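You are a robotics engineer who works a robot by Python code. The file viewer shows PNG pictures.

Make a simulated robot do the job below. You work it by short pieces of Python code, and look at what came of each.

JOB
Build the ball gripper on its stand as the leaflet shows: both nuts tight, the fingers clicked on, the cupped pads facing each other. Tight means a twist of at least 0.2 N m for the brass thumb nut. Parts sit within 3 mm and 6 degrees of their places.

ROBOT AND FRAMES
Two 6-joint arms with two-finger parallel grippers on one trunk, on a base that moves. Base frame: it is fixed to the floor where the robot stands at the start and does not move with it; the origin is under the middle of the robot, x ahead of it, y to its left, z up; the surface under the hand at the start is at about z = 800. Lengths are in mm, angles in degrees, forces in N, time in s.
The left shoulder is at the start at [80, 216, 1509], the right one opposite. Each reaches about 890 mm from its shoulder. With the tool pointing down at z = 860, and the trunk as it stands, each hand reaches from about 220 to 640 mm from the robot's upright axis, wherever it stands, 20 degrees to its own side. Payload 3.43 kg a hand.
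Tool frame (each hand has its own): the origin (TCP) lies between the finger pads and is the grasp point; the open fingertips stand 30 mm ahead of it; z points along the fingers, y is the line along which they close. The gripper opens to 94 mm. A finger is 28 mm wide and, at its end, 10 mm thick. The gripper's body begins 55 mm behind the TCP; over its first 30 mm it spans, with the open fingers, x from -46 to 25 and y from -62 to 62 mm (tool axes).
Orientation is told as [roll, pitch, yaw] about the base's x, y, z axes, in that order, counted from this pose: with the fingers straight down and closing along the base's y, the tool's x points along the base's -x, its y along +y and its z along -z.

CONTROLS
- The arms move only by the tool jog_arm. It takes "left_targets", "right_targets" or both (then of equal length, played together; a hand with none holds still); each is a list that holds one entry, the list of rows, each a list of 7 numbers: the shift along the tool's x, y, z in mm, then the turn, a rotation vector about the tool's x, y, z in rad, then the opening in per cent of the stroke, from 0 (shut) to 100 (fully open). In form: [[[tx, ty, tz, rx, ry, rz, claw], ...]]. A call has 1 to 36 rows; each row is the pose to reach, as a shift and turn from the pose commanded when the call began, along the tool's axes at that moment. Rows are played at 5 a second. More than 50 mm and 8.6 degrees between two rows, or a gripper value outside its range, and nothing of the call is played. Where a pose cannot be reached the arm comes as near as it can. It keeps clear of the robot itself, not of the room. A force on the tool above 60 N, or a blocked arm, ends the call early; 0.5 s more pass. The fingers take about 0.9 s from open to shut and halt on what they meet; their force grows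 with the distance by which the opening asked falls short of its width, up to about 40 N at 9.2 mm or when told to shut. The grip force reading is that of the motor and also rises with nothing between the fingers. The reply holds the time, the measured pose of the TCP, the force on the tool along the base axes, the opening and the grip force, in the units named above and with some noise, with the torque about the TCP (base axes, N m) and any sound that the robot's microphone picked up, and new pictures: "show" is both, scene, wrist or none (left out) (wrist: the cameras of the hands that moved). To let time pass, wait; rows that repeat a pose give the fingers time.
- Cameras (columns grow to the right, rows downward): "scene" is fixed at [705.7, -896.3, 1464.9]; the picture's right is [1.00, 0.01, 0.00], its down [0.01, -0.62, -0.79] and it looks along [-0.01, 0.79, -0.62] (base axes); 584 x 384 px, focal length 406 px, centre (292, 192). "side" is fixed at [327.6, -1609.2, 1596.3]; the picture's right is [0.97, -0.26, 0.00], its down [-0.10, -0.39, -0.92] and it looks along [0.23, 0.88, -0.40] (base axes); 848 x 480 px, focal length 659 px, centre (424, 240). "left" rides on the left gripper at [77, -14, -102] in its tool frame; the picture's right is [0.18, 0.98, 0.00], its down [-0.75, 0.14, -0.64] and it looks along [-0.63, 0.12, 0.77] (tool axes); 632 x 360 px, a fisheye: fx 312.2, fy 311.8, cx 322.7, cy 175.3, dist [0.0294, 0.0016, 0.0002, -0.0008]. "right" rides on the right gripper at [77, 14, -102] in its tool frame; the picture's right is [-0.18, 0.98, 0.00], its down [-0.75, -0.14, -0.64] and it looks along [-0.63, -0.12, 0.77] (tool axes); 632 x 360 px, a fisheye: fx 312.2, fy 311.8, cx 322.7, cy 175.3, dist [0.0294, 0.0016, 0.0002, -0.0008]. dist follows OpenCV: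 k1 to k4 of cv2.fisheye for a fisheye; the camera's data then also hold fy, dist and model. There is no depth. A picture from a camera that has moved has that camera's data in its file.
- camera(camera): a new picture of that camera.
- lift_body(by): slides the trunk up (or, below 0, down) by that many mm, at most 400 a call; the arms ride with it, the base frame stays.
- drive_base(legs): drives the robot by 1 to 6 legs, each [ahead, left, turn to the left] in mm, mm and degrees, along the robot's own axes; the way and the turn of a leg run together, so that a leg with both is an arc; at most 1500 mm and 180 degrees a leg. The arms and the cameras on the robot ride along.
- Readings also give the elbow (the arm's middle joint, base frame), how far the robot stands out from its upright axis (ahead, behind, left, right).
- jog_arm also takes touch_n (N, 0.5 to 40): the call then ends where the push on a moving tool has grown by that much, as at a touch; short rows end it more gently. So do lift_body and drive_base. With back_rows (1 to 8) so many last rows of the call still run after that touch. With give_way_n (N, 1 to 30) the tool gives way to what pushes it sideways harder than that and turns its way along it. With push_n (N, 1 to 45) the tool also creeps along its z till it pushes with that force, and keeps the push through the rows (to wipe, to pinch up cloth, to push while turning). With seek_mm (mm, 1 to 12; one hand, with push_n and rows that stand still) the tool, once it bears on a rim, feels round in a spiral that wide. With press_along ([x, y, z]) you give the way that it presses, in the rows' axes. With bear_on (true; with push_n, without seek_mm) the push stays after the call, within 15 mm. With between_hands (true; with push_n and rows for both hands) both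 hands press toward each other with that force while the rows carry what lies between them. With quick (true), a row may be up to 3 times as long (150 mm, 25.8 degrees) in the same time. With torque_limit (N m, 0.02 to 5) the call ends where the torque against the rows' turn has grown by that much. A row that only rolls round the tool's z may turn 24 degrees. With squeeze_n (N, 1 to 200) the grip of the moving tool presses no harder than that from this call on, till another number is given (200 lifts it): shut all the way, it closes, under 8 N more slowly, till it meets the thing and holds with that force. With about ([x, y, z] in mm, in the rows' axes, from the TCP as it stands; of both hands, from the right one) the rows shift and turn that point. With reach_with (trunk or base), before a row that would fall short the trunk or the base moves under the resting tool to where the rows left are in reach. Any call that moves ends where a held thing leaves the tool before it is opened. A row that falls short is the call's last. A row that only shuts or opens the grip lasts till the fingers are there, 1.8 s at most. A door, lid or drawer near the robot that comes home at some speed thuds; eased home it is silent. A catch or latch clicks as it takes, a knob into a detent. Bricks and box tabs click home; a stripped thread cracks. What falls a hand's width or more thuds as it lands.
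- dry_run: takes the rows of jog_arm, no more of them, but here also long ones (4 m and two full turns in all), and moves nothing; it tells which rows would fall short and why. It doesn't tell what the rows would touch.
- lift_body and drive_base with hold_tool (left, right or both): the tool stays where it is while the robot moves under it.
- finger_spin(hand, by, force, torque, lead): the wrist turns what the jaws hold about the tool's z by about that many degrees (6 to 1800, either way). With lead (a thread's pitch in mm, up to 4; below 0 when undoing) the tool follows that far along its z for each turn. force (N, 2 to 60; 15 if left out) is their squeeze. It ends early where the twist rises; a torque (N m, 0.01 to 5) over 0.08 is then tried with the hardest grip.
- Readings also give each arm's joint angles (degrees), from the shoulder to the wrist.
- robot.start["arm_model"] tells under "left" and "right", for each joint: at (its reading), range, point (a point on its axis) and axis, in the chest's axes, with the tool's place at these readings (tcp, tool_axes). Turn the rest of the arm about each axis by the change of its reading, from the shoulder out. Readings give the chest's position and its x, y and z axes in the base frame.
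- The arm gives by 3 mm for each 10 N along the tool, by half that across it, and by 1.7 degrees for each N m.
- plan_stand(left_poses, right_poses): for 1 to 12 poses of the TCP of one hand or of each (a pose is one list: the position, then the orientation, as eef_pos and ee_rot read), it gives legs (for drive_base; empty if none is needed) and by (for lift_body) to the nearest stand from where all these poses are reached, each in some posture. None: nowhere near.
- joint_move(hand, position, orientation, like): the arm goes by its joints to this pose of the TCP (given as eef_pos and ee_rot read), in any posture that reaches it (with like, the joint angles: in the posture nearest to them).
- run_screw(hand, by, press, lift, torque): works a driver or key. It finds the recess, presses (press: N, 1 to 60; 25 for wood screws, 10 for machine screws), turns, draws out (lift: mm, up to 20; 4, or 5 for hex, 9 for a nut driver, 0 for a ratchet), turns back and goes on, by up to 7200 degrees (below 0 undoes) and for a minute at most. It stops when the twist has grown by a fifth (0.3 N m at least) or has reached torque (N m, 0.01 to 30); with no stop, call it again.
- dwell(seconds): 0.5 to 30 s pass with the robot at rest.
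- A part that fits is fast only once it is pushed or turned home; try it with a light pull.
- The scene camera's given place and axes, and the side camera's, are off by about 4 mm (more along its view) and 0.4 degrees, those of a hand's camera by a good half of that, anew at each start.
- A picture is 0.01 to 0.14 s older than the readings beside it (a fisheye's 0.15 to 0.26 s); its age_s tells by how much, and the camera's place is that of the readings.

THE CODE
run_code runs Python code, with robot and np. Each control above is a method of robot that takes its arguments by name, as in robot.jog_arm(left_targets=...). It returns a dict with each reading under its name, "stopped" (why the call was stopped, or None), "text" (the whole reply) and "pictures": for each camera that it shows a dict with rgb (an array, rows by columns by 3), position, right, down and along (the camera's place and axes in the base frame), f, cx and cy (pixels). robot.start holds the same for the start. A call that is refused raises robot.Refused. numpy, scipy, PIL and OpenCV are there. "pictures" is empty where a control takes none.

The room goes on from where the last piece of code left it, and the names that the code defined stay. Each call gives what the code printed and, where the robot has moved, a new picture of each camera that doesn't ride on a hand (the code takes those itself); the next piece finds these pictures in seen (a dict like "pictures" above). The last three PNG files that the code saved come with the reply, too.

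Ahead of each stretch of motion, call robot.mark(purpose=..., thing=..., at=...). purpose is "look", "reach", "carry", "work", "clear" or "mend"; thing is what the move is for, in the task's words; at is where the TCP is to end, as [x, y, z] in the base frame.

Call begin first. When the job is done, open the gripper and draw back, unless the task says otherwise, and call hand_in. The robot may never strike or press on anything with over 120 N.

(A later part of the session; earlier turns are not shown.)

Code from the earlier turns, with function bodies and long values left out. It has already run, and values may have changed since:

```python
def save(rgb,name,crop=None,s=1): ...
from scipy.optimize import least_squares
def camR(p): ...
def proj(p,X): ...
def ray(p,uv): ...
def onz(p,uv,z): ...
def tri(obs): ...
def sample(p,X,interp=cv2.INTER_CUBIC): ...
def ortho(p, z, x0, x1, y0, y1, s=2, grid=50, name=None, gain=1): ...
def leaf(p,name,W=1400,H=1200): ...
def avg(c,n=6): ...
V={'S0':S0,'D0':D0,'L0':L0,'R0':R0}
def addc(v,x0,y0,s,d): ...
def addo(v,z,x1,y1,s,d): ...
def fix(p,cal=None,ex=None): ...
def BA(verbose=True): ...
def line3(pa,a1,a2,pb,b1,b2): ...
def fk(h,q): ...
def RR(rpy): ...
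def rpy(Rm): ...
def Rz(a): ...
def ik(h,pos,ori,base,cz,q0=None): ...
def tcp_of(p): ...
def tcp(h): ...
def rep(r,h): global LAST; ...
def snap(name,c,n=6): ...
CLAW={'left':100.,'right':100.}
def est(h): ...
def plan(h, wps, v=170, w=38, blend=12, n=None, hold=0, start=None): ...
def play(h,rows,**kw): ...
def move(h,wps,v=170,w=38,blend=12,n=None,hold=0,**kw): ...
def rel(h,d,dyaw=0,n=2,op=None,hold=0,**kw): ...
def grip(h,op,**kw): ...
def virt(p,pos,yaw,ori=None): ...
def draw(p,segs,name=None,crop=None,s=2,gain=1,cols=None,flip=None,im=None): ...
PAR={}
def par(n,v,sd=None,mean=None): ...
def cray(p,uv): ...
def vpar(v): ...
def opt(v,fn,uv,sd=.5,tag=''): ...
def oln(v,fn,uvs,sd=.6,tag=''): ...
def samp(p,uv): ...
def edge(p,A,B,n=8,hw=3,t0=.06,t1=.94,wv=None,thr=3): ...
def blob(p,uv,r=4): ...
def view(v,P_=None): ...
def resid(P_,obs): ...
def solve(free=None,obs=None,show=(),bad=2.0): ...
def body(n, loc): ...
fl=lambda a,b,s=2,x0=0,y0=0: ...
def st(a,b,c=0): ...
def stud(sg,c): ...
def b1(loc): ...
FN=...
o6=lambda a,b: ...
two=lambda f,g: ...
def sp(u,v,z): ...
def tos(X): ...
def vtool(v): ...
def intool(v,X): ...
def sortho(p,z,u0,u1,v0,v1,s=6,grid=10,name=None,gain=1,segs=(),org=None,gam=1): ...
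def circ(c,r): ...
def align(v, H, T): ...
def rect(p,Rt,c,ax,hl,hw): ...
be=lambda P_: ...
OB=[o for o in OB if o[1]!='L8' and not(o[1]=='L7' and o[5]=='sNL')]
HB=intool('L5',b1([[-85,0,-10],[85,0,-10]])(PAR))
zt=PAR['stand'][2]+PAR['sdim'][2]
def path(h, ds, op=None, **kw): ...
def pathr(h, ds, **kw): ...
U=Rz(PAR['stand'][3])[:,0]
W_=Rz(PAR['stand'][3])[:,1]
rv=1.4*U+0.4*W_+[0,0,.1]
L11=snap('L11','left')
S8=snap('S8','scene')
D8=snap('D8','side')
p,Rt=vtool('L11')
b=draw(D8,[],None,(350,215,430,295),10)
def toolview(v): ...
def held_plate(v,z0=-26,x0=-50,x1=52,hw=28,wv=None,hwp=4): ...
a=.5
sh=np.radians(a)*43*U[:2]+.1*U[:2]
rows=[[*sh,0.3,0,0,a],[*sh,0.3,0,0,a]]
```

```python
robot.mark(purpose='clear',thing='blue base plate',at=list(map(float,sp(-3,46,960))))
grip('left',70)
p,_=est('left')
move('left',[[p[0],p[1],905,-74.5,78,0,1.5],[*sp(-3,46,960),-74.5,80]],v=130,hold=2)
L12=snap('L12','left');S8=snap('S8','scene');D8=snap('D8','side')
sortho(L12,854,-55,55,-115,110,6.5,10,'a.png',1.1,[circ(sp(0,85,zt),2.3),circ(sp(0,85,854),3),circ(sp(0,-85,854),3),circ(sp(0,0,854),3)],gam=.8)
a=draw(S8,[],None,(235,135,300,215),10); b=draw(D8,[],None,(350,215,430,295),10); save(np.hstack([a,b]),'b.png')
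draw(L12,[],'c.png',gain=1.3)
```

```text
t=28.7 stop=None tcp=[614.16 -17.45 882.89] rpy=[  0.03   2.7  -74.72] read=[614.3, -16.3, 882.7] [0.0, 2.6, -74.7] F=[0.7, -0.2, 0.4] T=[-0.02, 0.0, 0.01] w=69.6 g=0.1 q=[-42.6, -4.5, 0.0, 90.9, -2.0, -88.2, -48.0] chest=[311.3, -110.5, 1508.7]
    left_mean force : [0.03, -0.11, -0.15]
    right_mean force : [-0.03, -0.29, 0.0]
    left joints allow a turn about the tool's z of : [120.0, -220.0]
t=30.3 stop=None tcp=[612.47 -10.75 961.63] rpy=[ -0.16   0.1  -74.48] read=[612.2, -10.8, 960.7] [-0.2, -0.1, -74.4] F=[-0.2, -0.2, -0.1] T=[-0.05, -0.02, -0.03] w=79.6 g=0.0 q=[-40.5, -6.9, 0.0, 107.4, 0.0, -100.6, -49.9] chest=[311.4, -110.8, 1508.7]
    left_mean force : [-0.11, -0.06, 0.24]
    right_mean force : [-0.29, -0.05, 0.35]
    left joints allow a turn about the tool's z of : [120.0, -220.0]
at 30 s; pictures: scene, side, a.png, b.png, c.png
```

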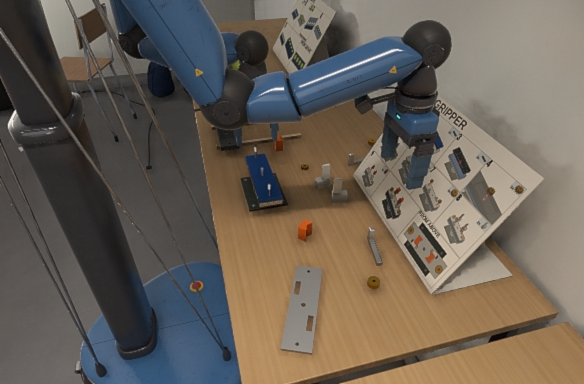

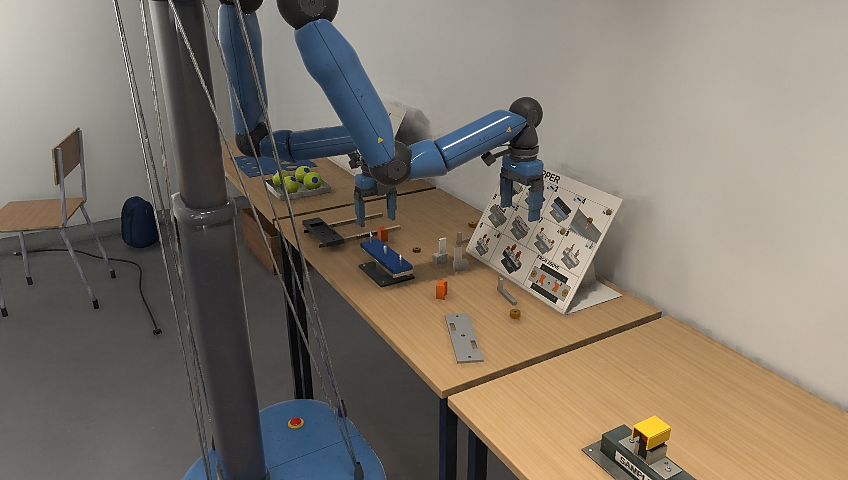

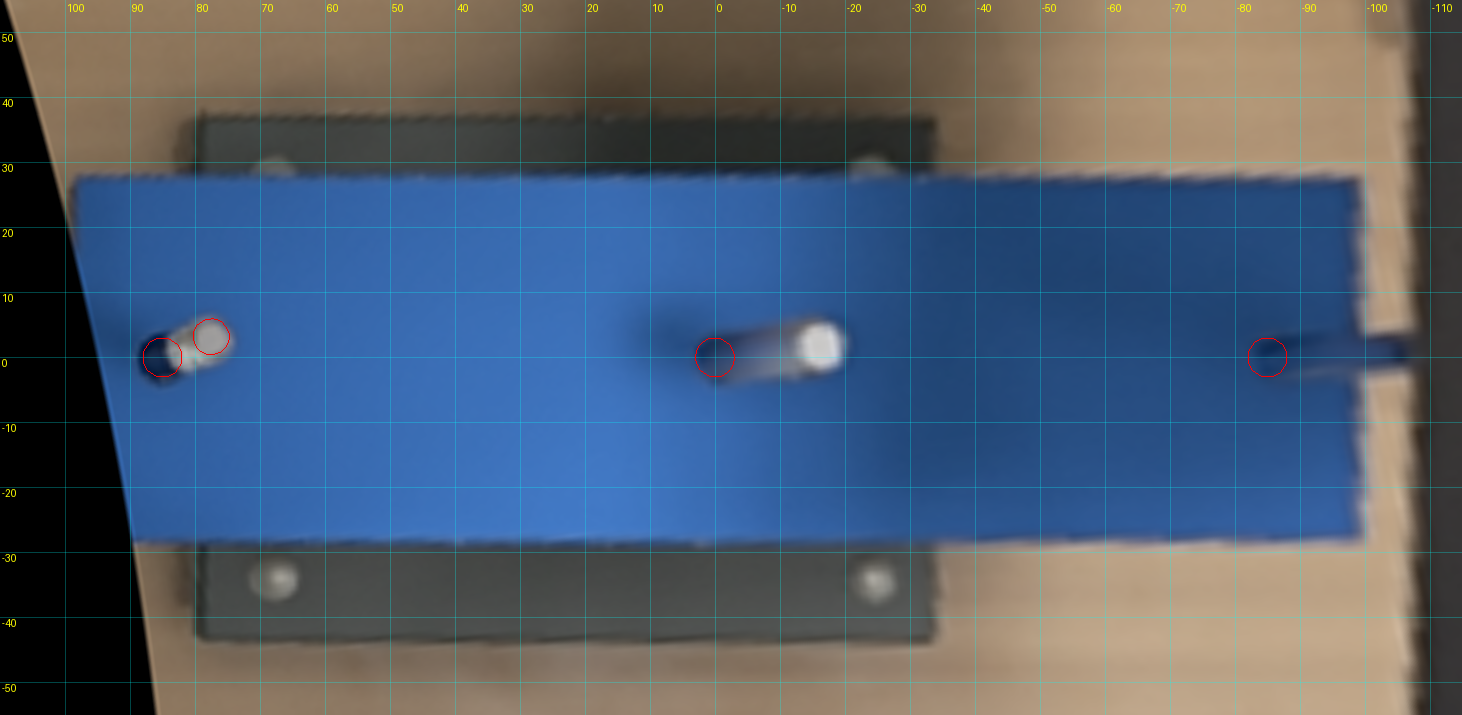

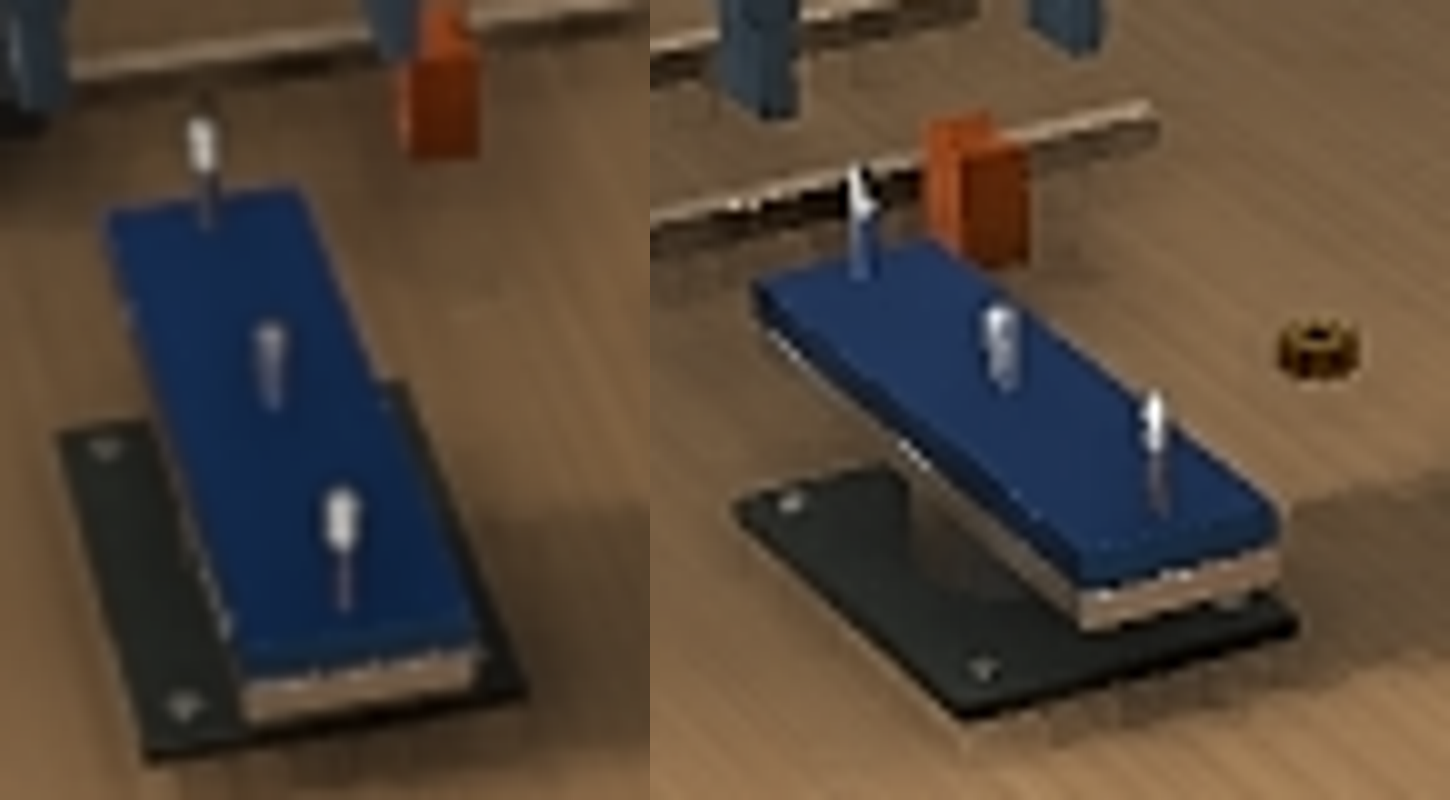

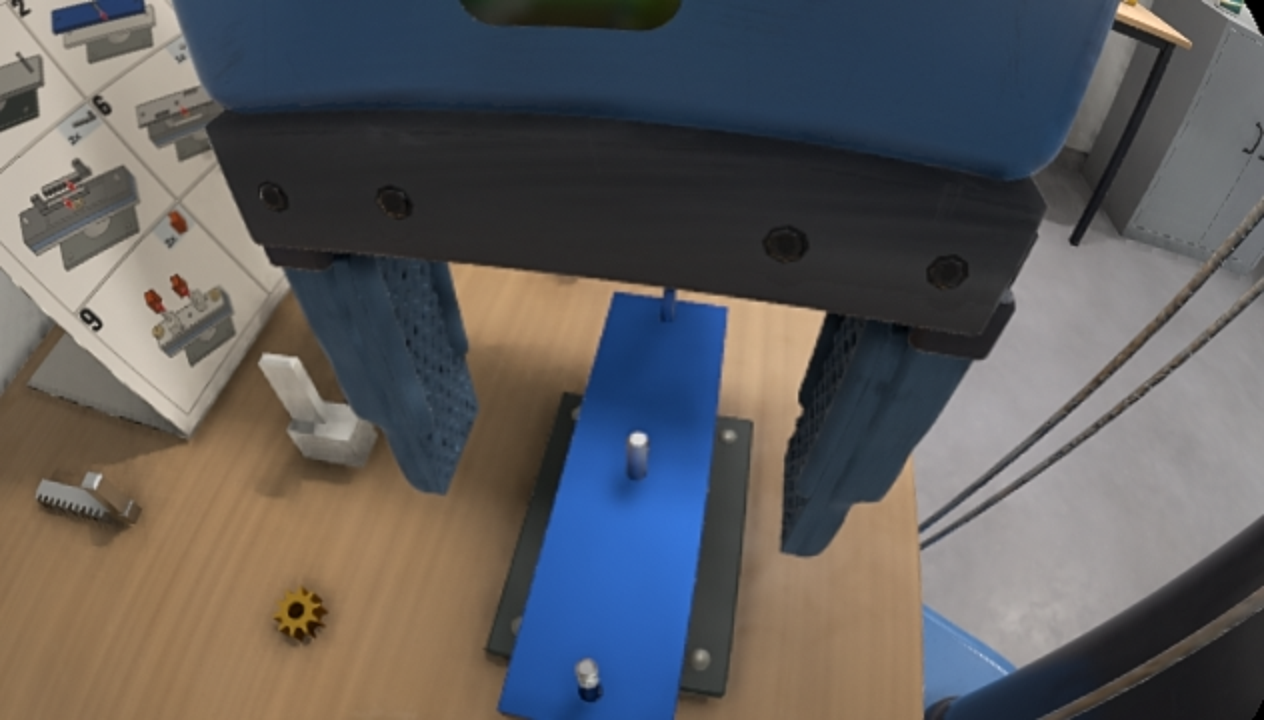

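```python
o=lambda a,b:sp(55-b/6.5,110-a/6.5,854)
pts=dict(Lt=o(212,339),sNL=o(274,580),sNR=o(875,583),pt=o(821,345))
e1=edge(L12,o(205,641),o(930,645),10,2); e2=edge(L12,o(140,540),o(1360,542),14,2); e3=edge(L12,o(80,177),o(1360,177),14,2)
opt('L12',stud(1,1),proj(L12,pts['Lt']),.3,'Lt'); opt('L12',FN['sNL'],proj(L12,pts['sNL']),.5,'sNL'); opt('L12',FN['sNR'],proj(L12,pts['sNR']),.5,'sNR')
oln('L12',two(stud(-1,0),stud(-1,1)),[proj(L12,o(1385,351.5))],.3,'Rstud')
opt('L12',FN['pin'],blob(L12,proj(L12,PAR['pin']),7),.4,'pin'); oln('L12',be,e1,.4,'base')
par('blue2',[626.5,-56,854,15.4],[1,1,3,.3])
oln('L12',body('blue2',[[-28,90,0],[-28,-90,0]]),e2,.5,'b2');oln('L12',body('blue2',[[28,90,0],[28,-90,0]]),e3,.5,'b2')
uvpt=proj(L12,pts['pt'])
solve(show=('stand','sdim','cal_left','v_L12','bw','blue2'))
for z in(876,878,880): print(tos(onz(V['L12'],uvpt,z)))
robot.mark(purpose='reach',thing='black housing',at=[491,228,842])
move('left',[[520,170,945,-74.5,80],[490.7,228,882,-74.5,80]],v=190,blend=35,hold=2)
L13=snap('L13','left')
sortho(L13,825,-55,55,-115,110,6.5,10,'a.png',1.2,org=[490.7,228,15.5],gam=.6)
```

```text
cal_left [-0.43  1.69  1.12 -0.1  -0.04 -0.13] +- [0.74 0.94 1.1  0.1  0.1  0.09]
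stand [626.52 -55.84 844.12  15.37] +- [0.59 0.64 1.11 0.11]
sdim [27.63 97.63 45.59] +- [0.12 0.31 0.6 ]
bw [50.08] +- [0.3]
v_L12 [ 0.14 -0.11  0.28 -0.01  0.02 -0.  ] +- [0.42 0.44 0.48 0.07 0.06 0.06]
blue2 [626.68 -55.95 854.77  15.37] +- [0.6  0.98 1.43 0.13]
  off D0 hR [-0.4 -0.8 -0.1]
[  0.48227487  -1.77672725 876.        ]
[  0.31303501  -0.46036395 878.        ]
[  0.14379515   0.85599936 880.        ]
t=33.0 stop=None tcp=[489.99 227.09 881.34] rpy=[ -0.17   0.01 -74.49] read=[490.2, 227.7, 881.1] [-0.2, -0.1, -74.4] F=[0.8, -0.3, -0.5] T=[0.02, 0.01, 0.01] w=79.6 g=0.0 q=[17.7, -24.2, 0.0, 107.0, 0.0, -82.9, -108.1] chest=[311.2, -110.8, 1508.7]
    left_mean force : [-0.34, 0.2, -0.56]
    right_mean force : [-0.2, -0.41, -0.36]
    left joints allow a turn about the tool's z of : [60.0, -280.0]
at 33 s; pictures: scene, side, a.png
```

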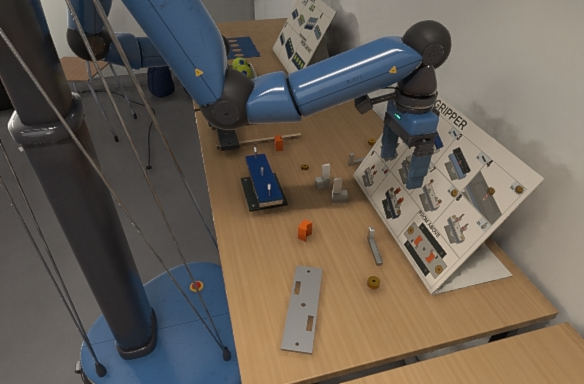

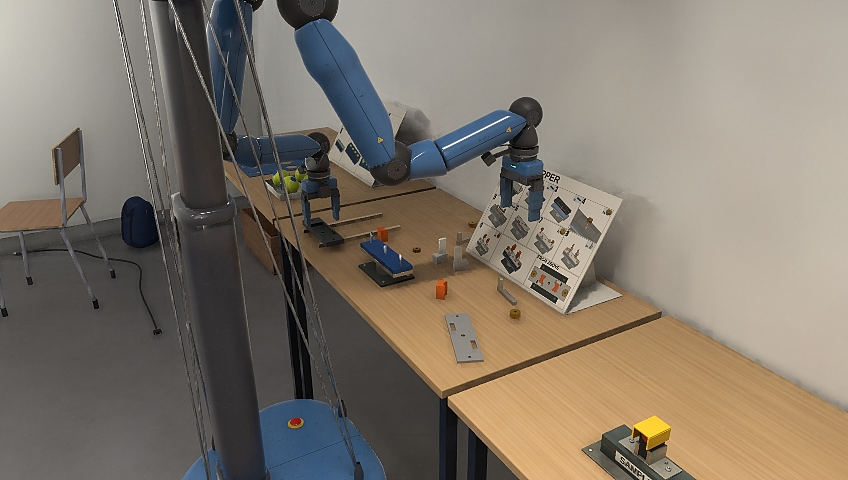

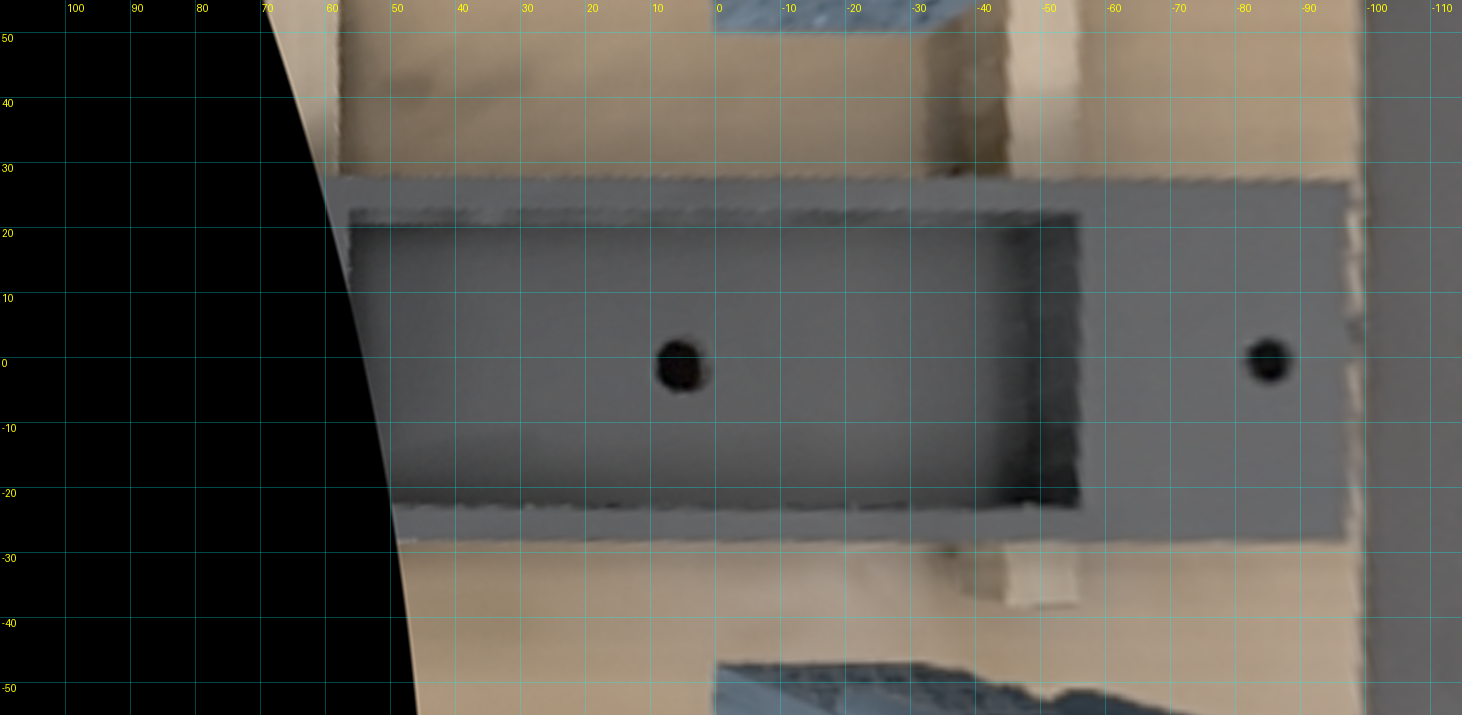

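```python
move('left',[[490.5,228,843,-74.55,68]],v=90)
grip('left',0)
L14=snap('L14','left')
x=held_plate('L14',z0=-18,x0=-50,x1=50)
ortho(dict(toolview('L14'),rgb=255*(L14['rgb']/255)**.6),x[1],-65,65,-45,45,9,5,'a.png',1.2)
```

```text
t=34.5 stop=None tcp=[490.59 229.   841.87] rpy=[  0.33  -0.07 -74.49] read=[491.4, 228.3, 842.8] [0.3, -0.1, -74.3] F=[0.1, 0.2, 0.0] T=[0.01, -0.03, 0.03] w=68.7 g=0.0 q=[18.3, -22.3, 0.0, 98.5, 0.2, -75.9, -108.8] chest=[311.3, -110.7, 1508.7]
    left joints allow a turn about the tool's z of : [60.0, -280.0]
t=35.8 stop=None tcp=[490.86 229.04 842.37] rpy=[  0.38  -0.05 -74.48] read=[491.7, 228.4, 843.3] [0.3, -0.1, -74.3] F=[0.3, 0.3, 1.0] T=[0.03, 0.0, -0.05] w=55.9 g=39.2 q=[18.3, -22.3, 0.0, 98.6, 0.2, -76.0, -108.7] chest=[311.2, -110.8, 1508.7]
    left_mean force : [-0.24, -0.28, 0.41]
    right_mean force : [0.09, 0.02, 0.23]
    left joints allow a turn about the tool's z of : [60.0, -280.0]
L14 y,z,yaw,far-end-up [ -0.1  -17.68  -0.35   0.56] 58 0.22
at 36 s; pictures: scene, side, a.png
```

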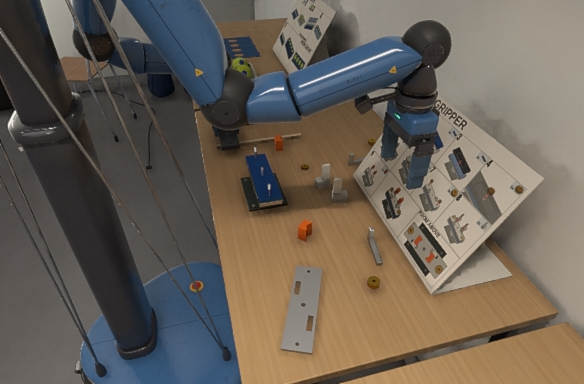

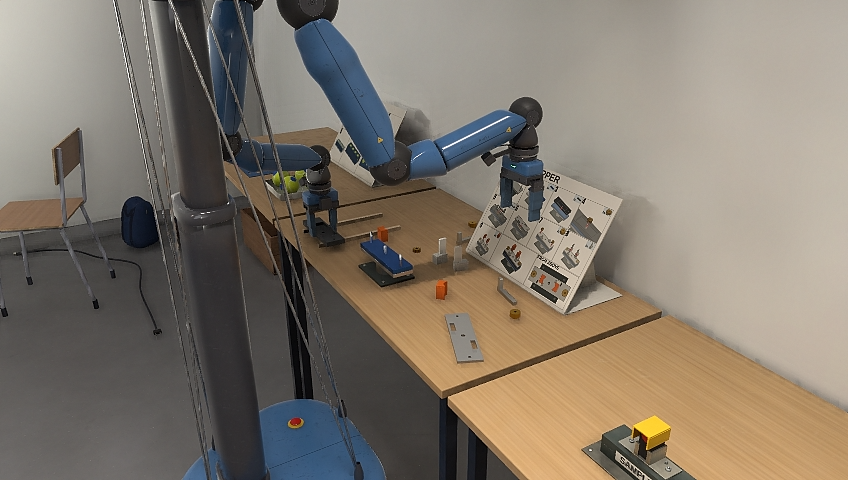

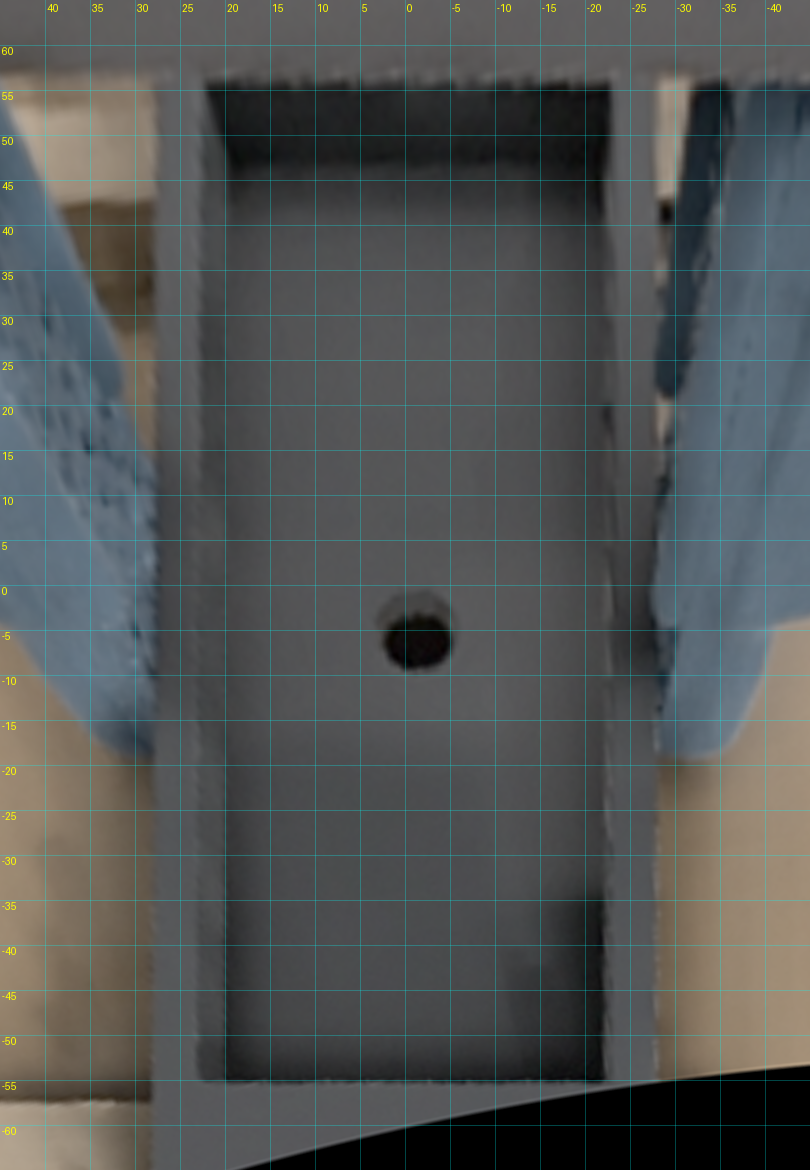

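```python
robot.mark(purpose='carry',thing='black housing',at=list(map(float,sp(0,1,886))))
move('left',[[*sp(-55,305,895),-74.5,0],[*sp(-35,215,945),-74.5,0],[*sp(0,25,942),-74.5,0],[*sp(0.1,1,927),-74.5,0]],v=170,blend=16,hold=2)
L15=snap('L15','left')
x=held_plate('L15',z0=-18,x0=-50,x1=50)
ortho(dict(toolview('L15'),rgb=255*(L15['rgb']/255)**.6),-17.7,-65,65,-45,45,9,5,'a.png',1.2)
def locate(v,marks=('pin',),extra=[]):
    for m in marks:
        uv0=proj(V[v],PAR[m]); uv=blob(V[v],uv0,7); print(m,(uv-uv0).round(2)); opt(v,FN[m],uv,.4,m)
    solve(['v_'+v],[o for o in OB if o[1]==v],show='all')
locate('L15'); print(tos(vtool('L15')[0]),tos(est('left')[0]))
draw(V['L15'],[be(PAR),circ(PAR['pin'],3.5),circ(PAR['sNL'],4),circ(PAR['sNR'],4)],'b.png',gain=1.4)
```

```text
t=39.2 stop=None tcp=[625.35 -54.71 925.  ] rpy=[ -0.16   0.04 -74.92] read=[625.5, -55.5, 925.8] [-0.2, 0.0, -74.9] F=[0.2, -0.3, -2.1] T=[-0.02, -0.02, 0.0] w=55.9 g=39.7 q=[-46.4, -1.7, 0.0, 95.6, 0.1, -94.1, -44.5] chest=[311.4, -110.7, 1508.7]
    left_mean force : [0.16, -0.22, -1.6]
    right_mean force : [-0.13, 0.21, 0.27]
    left joints allow a turn about the tool's z of : [120.0, -210.0]
L15 y,z,yaw,far-end-up [ -0.08 -17.89  -0.26   0.24] 59 0.19
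pin [-0.59 -2.55]
v_L15 [ 0.36  1.03  0.38 -0.06  0.    0.05] +- [0.46 0.45 0.5  0.07 0.06 0.07]
[ -0.26289751   0.35252055 925.44484806] [ -0.86228116   0.99888047 925.40143617]
at 39 s; pictures: scene, side, a.png, b.png
```

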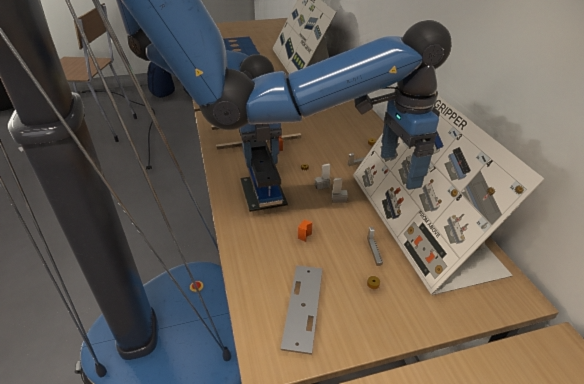

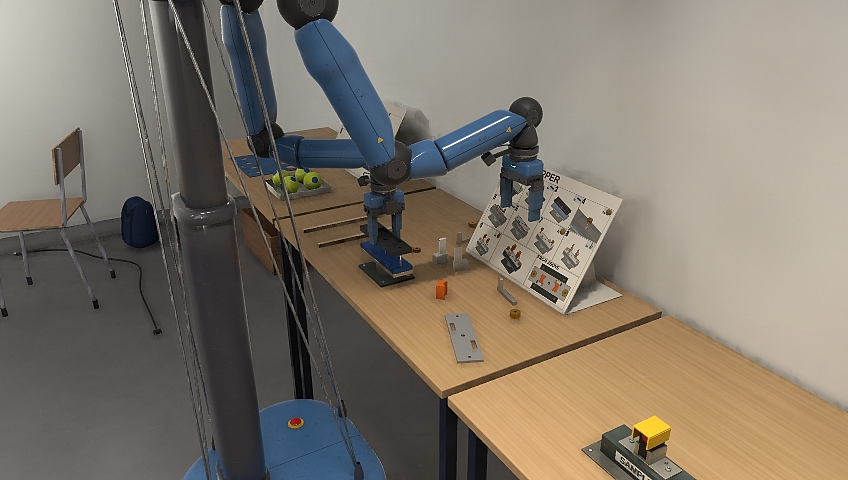

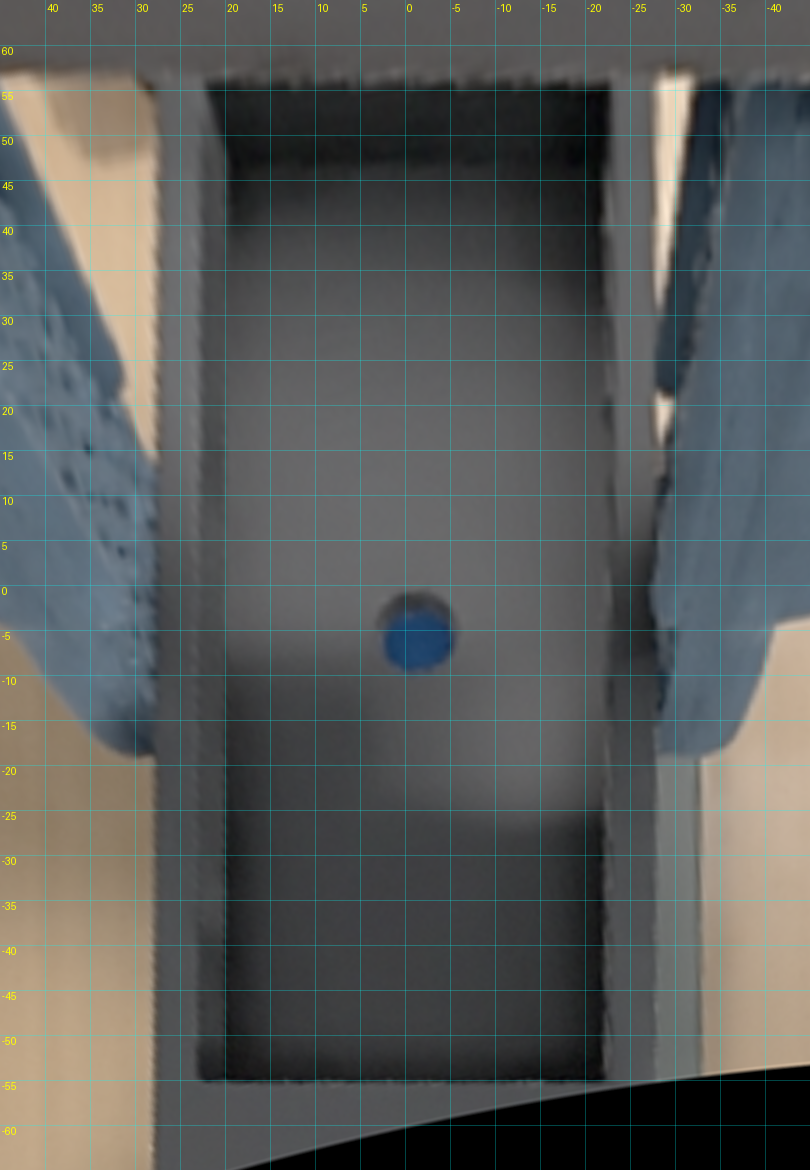

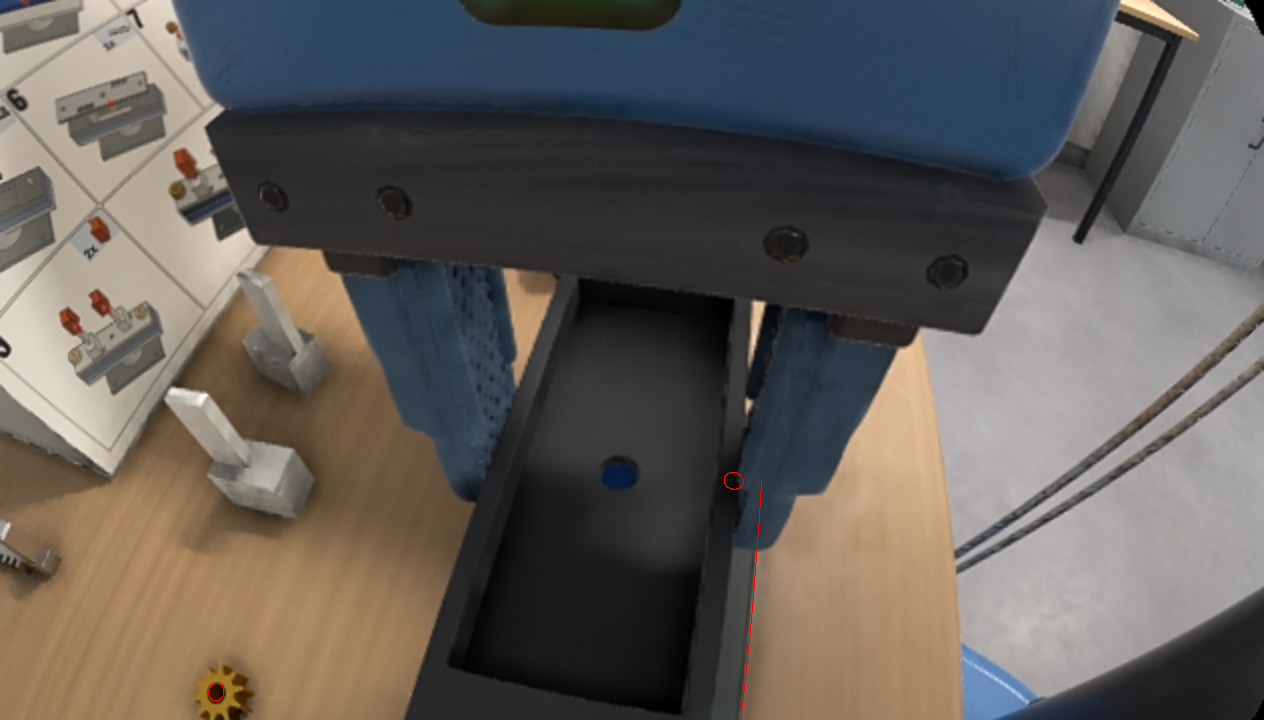

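```python
def loc2(v,v0=45,v1=-25):
    uv0=proj(V[v],PAR['pin']); uv=blob(V[v],uv0,7); opt(v,FN['pin'],uv,.4,'pin')
    oln(v,be,edge(V[v],sp(-50,v0,806),sp(-50,v1,806),8,3),.4,'base')
    solve(['v_'+v],[o for o in OB if o[1]==v],show='all'); p,Rt=vtool(v); print('tool',tos(p).round(2),rpy(Rt).round(2))
OB=[o for o in OB if o[1]!='L15']; loc2('L15')
def tv2t(P_): return np.array(P_,float)*[-1,1,-1]
HH=tv2t([[1-85,-.1+85*np.radians(.22),-32],[1+85,-.1-85*np.radians(.22),-32]])
d,dy,z=align('L15',HH,[(0,85),(0,-85)]); print(d,dy,z)
path('left',[[*d,-.5,dy+.2]]*3)
snap('L16','left'); loc2('L16'); d,dy,z=align('L16',HH,[(0,85),(0,-85)]); print(d,dy,z)
```

```text
v_L15 [ 0.06  1.11  0.11 -0.05 -0.01  0.05] +- [0.29 0.43 0.38 0.07 0.06 0.07]
tool [ -0.61   0.4  925.7 ] [ -0.13  -0.01 -74.96]
[0.59435108 0.78430072] 0.5497214801473547 925.7028581770719
t=40.1 stop=None tcp=[626.18 -55.19 923.88] rpy=[ -0.19   0.13 -73.93] read=[627.6, -55.4, 925.9] [-0.2, 0.0, -73.9] F=[0.2, 0.7, -1.9] T=[0.01, 0.01, -0.01] w=55.9 g=39.7 q=[-46.3, -1.7, 0.0, 95.5, 0.1, -94.0, -43.7] chest=[311.5, -110.8, 1508.7]
    left_mean force : [-0.15, 0.4, -1.76]
    right_mean force : [-0.3, -0.13, -0.08]
    left joints allow a turn about the tool's z of : [120.0, -210.0]
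v_L16 [ 0.3   0.67 -0.31 -0.02  0.02  0.03] +- [0.29 0.41 0.37 0.07 0.06 0.07]
tool [  0.25   0.44 924.57] [ -0.15   0.11 -73.94]
[-0.20168419  0.46034206] -0.4706169732298804 924.5693745760698
at 40 s; pictures: scene, side
```

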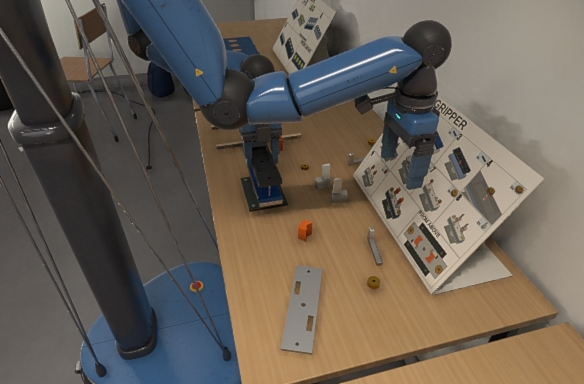

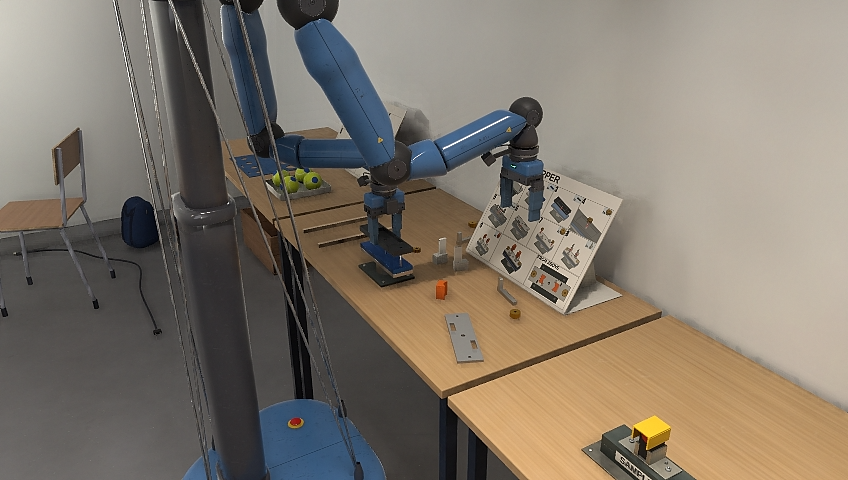

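```python
dd=d*.7
r=path('left',[[*dd,-k,-.27] for k in [.5,2,4,6.5,9.5,13,17,21,25,29,32,34.5,36.5,38,39.5,41,42.5]],touch_n=6)
```

```text
t=42.4 stop=stopped in row 9 (left hand): the force on the tool changed by as much as was asked; the commanded pose now lies on the row's line, as far along as the tool got tcp=[627.51 -55.8  906.42] rpy=[ -0.25  -0.06 -74.54] read=[627.7, -56.8, 906.8] [-0.4, 0.1, -74.5] F=[-2.0, 0.7, -0.8] T=[-0.08, -0.02, -0.02] w=55.9 g=39.3 q=[-46.3, -1.4, 0.0, 92.1, 0.2, -90.9, -44.2] chest=[311.2, -110.5, 1507.5]
    left joints allow a turn about the tool's z of : [120.0, -210.0]
    stopped in row 9 (left hand) : the force on the tool changed by as much as was asked; the commanded pose now lies on the row's line, as far along as the tool got
at 42 s; pictures: scene, side
```

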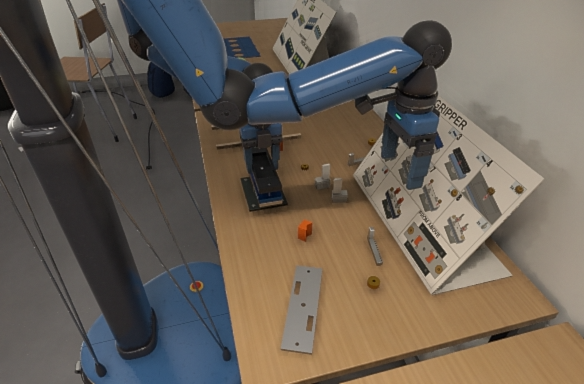

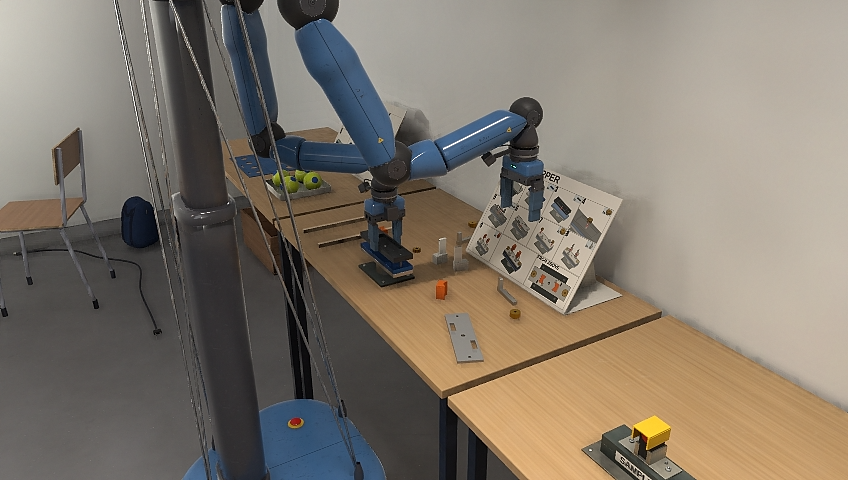

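```python
snap('L17','left'); loc2('L17',45,0); d,dy,z=align('L17',HH,[(0,85),(0,-85)]); print(d,dy,z)
x=held_plate('L17',z0=-18,x0=-50,x1=50)
sortho(V['L17'],878.6,-45,45,-65,65,9,5,'a.png',1.2,[circ(sp(0.2,-.1,878.6),2.5),be(PAR)],gam=.6)
draw(V['L17'],[be(PAR),circ(PAR['pin'],3.5)],'b.png',gain=1.4)
```

```text
v_L17 [-0.24  0.31 -0.75  0.01  0.    0.01] +- [0.28 0.38 0.36 0.07 0.06 0.07]
tool [  0.69  -0.02 907.19] [ -0.25  -0.05 -74.54]
[-0.72025398  0.88937714] 0.12972482001430308 907.1887227040658
L17 y,z,yaw,far-end-up [ -0.03 -18.    -0.15   0.03] 60 0.17
at 42 s; pictures: a.png, b.png
```

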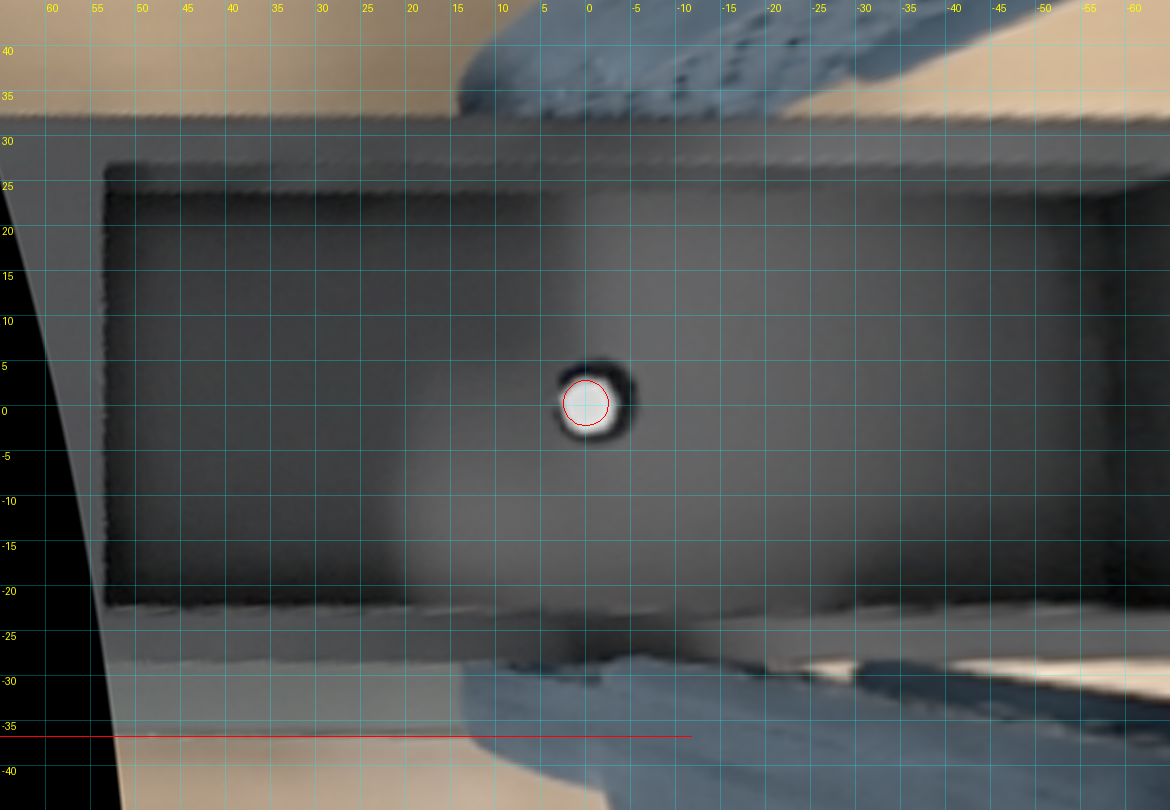

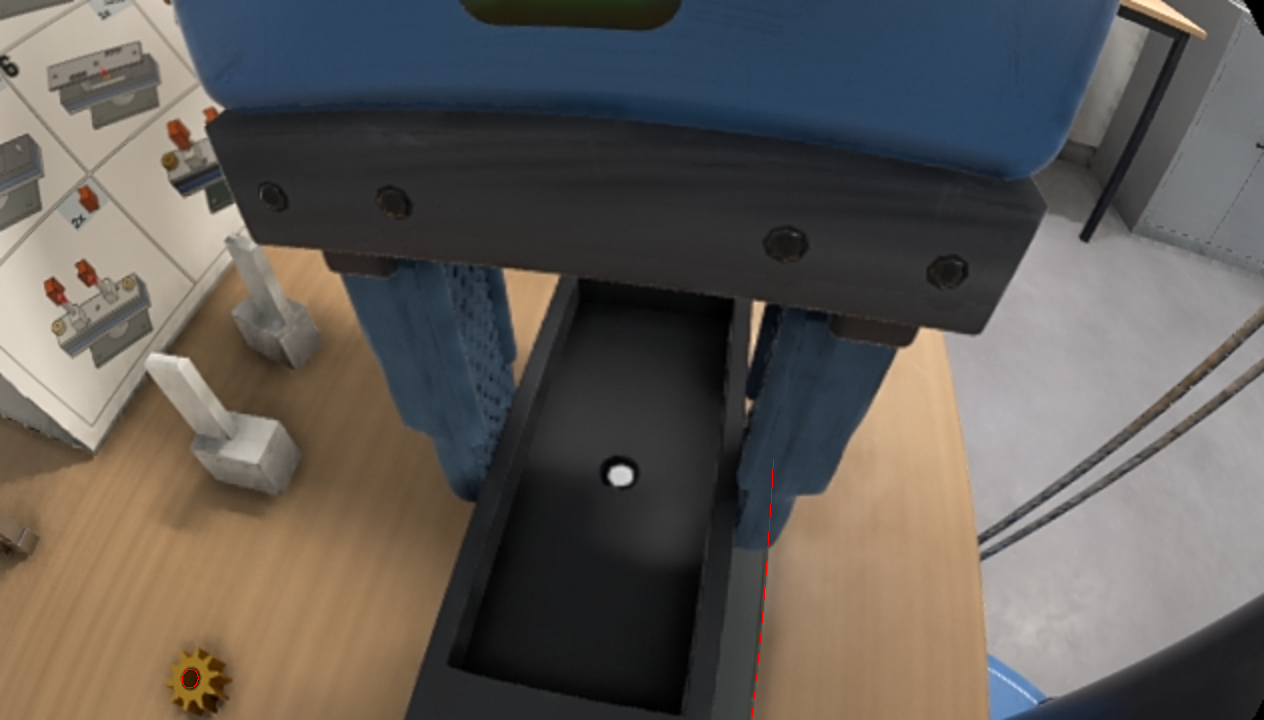

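```python
dd=np.array([-.85,.95])
r=path('left',[[*dd,-k,0.03] for k in [-.4,0,1.5,4,7.5,11,14.5,17,19,20.5,22,23.5,25,26.5]],touch_n=7)
```

```text
t=44.0 stop=stopped in row 5 (left hand): the force on the tool changed by as much as was asked; the commanded pose now lies on the row's line, as far along as the tool got tcp=[626.96 -55.19 906.21] rpy=[ -0.18   0.18 -74.43] read=[626.4, -55.1, 907.0] [-0.3, 0.1, -74.5] F=[0.1, 0.7, -0.9] T=[0.04, 0.03, 0.01] w=55.9 g=40.0 q=[-46.1, -1.6, 0.0, 92.2, 0.1, -90.9, -44.4] chest=[311.0, -110.7, 1507.5]
    left joints allow a turn about the tool's z of : [120.0, -210.0]
    stopped in row 5 (left hand) : the force on the tool changed by as much as was asked; the commanded pose now lies on the row's line, as far along as the tool got
at 44 s; pictures: scene, side
```

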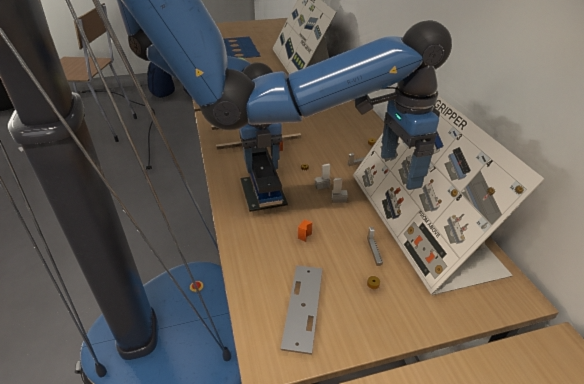

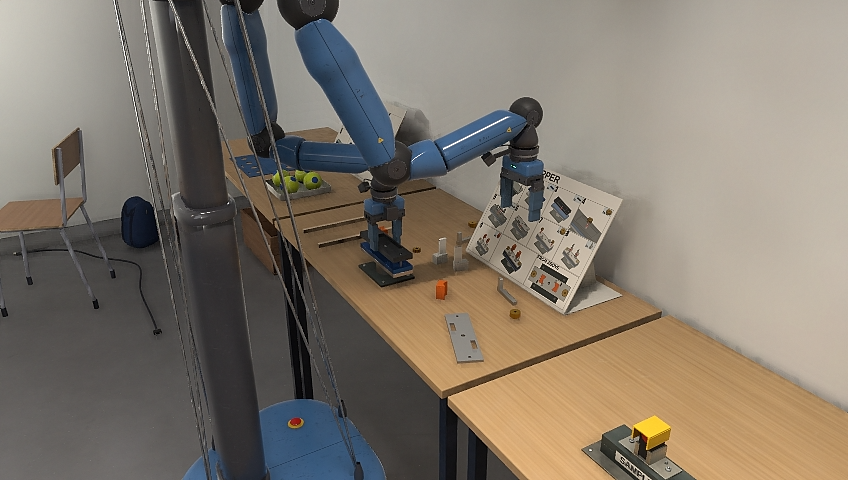

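```python
snap('L18','left'); loc2('L18',45,0); d,dy,z=align('L18',HH,[(0,85),(0,-85)]); print(d,dy,z)
x=held_plate('L18',z0=-18,x0=-50,x1=50)
sortho(V['L18'],878.6,-45,45,-65,65,9,5,'a.png',1.2,[circ(sp(0.2,-.1,878.6),2.5),be(PAR)],gam=.6)
S8=snap('S8','scene');D8=snap('D8','side')
a=draw(S8,[],None,(235,135,300,215),10,gain=1.5); b=draw(D8,[],None,(350,215,430,295),10,gain=1.5); save(np.hstack([a,b]),'b.png')
```

```text
v_L18 [-0.09  0.18 -0.6   0.01  0.01  0.01] +- [0.28 0.38 0.35 0.07 0.06 0.07]
tool [  0.47   0.76 906.78] [ -0.17   0.19 -74.43]
[-0.30924611  0.05671936] 0.01822508924820454 906.7787354474319
L18 y,z,yaw,far-end-up [ -0.02 -18.01  -0.16   0.12] 59 0.17
at 44 s; pictures: a.png, b.png
```

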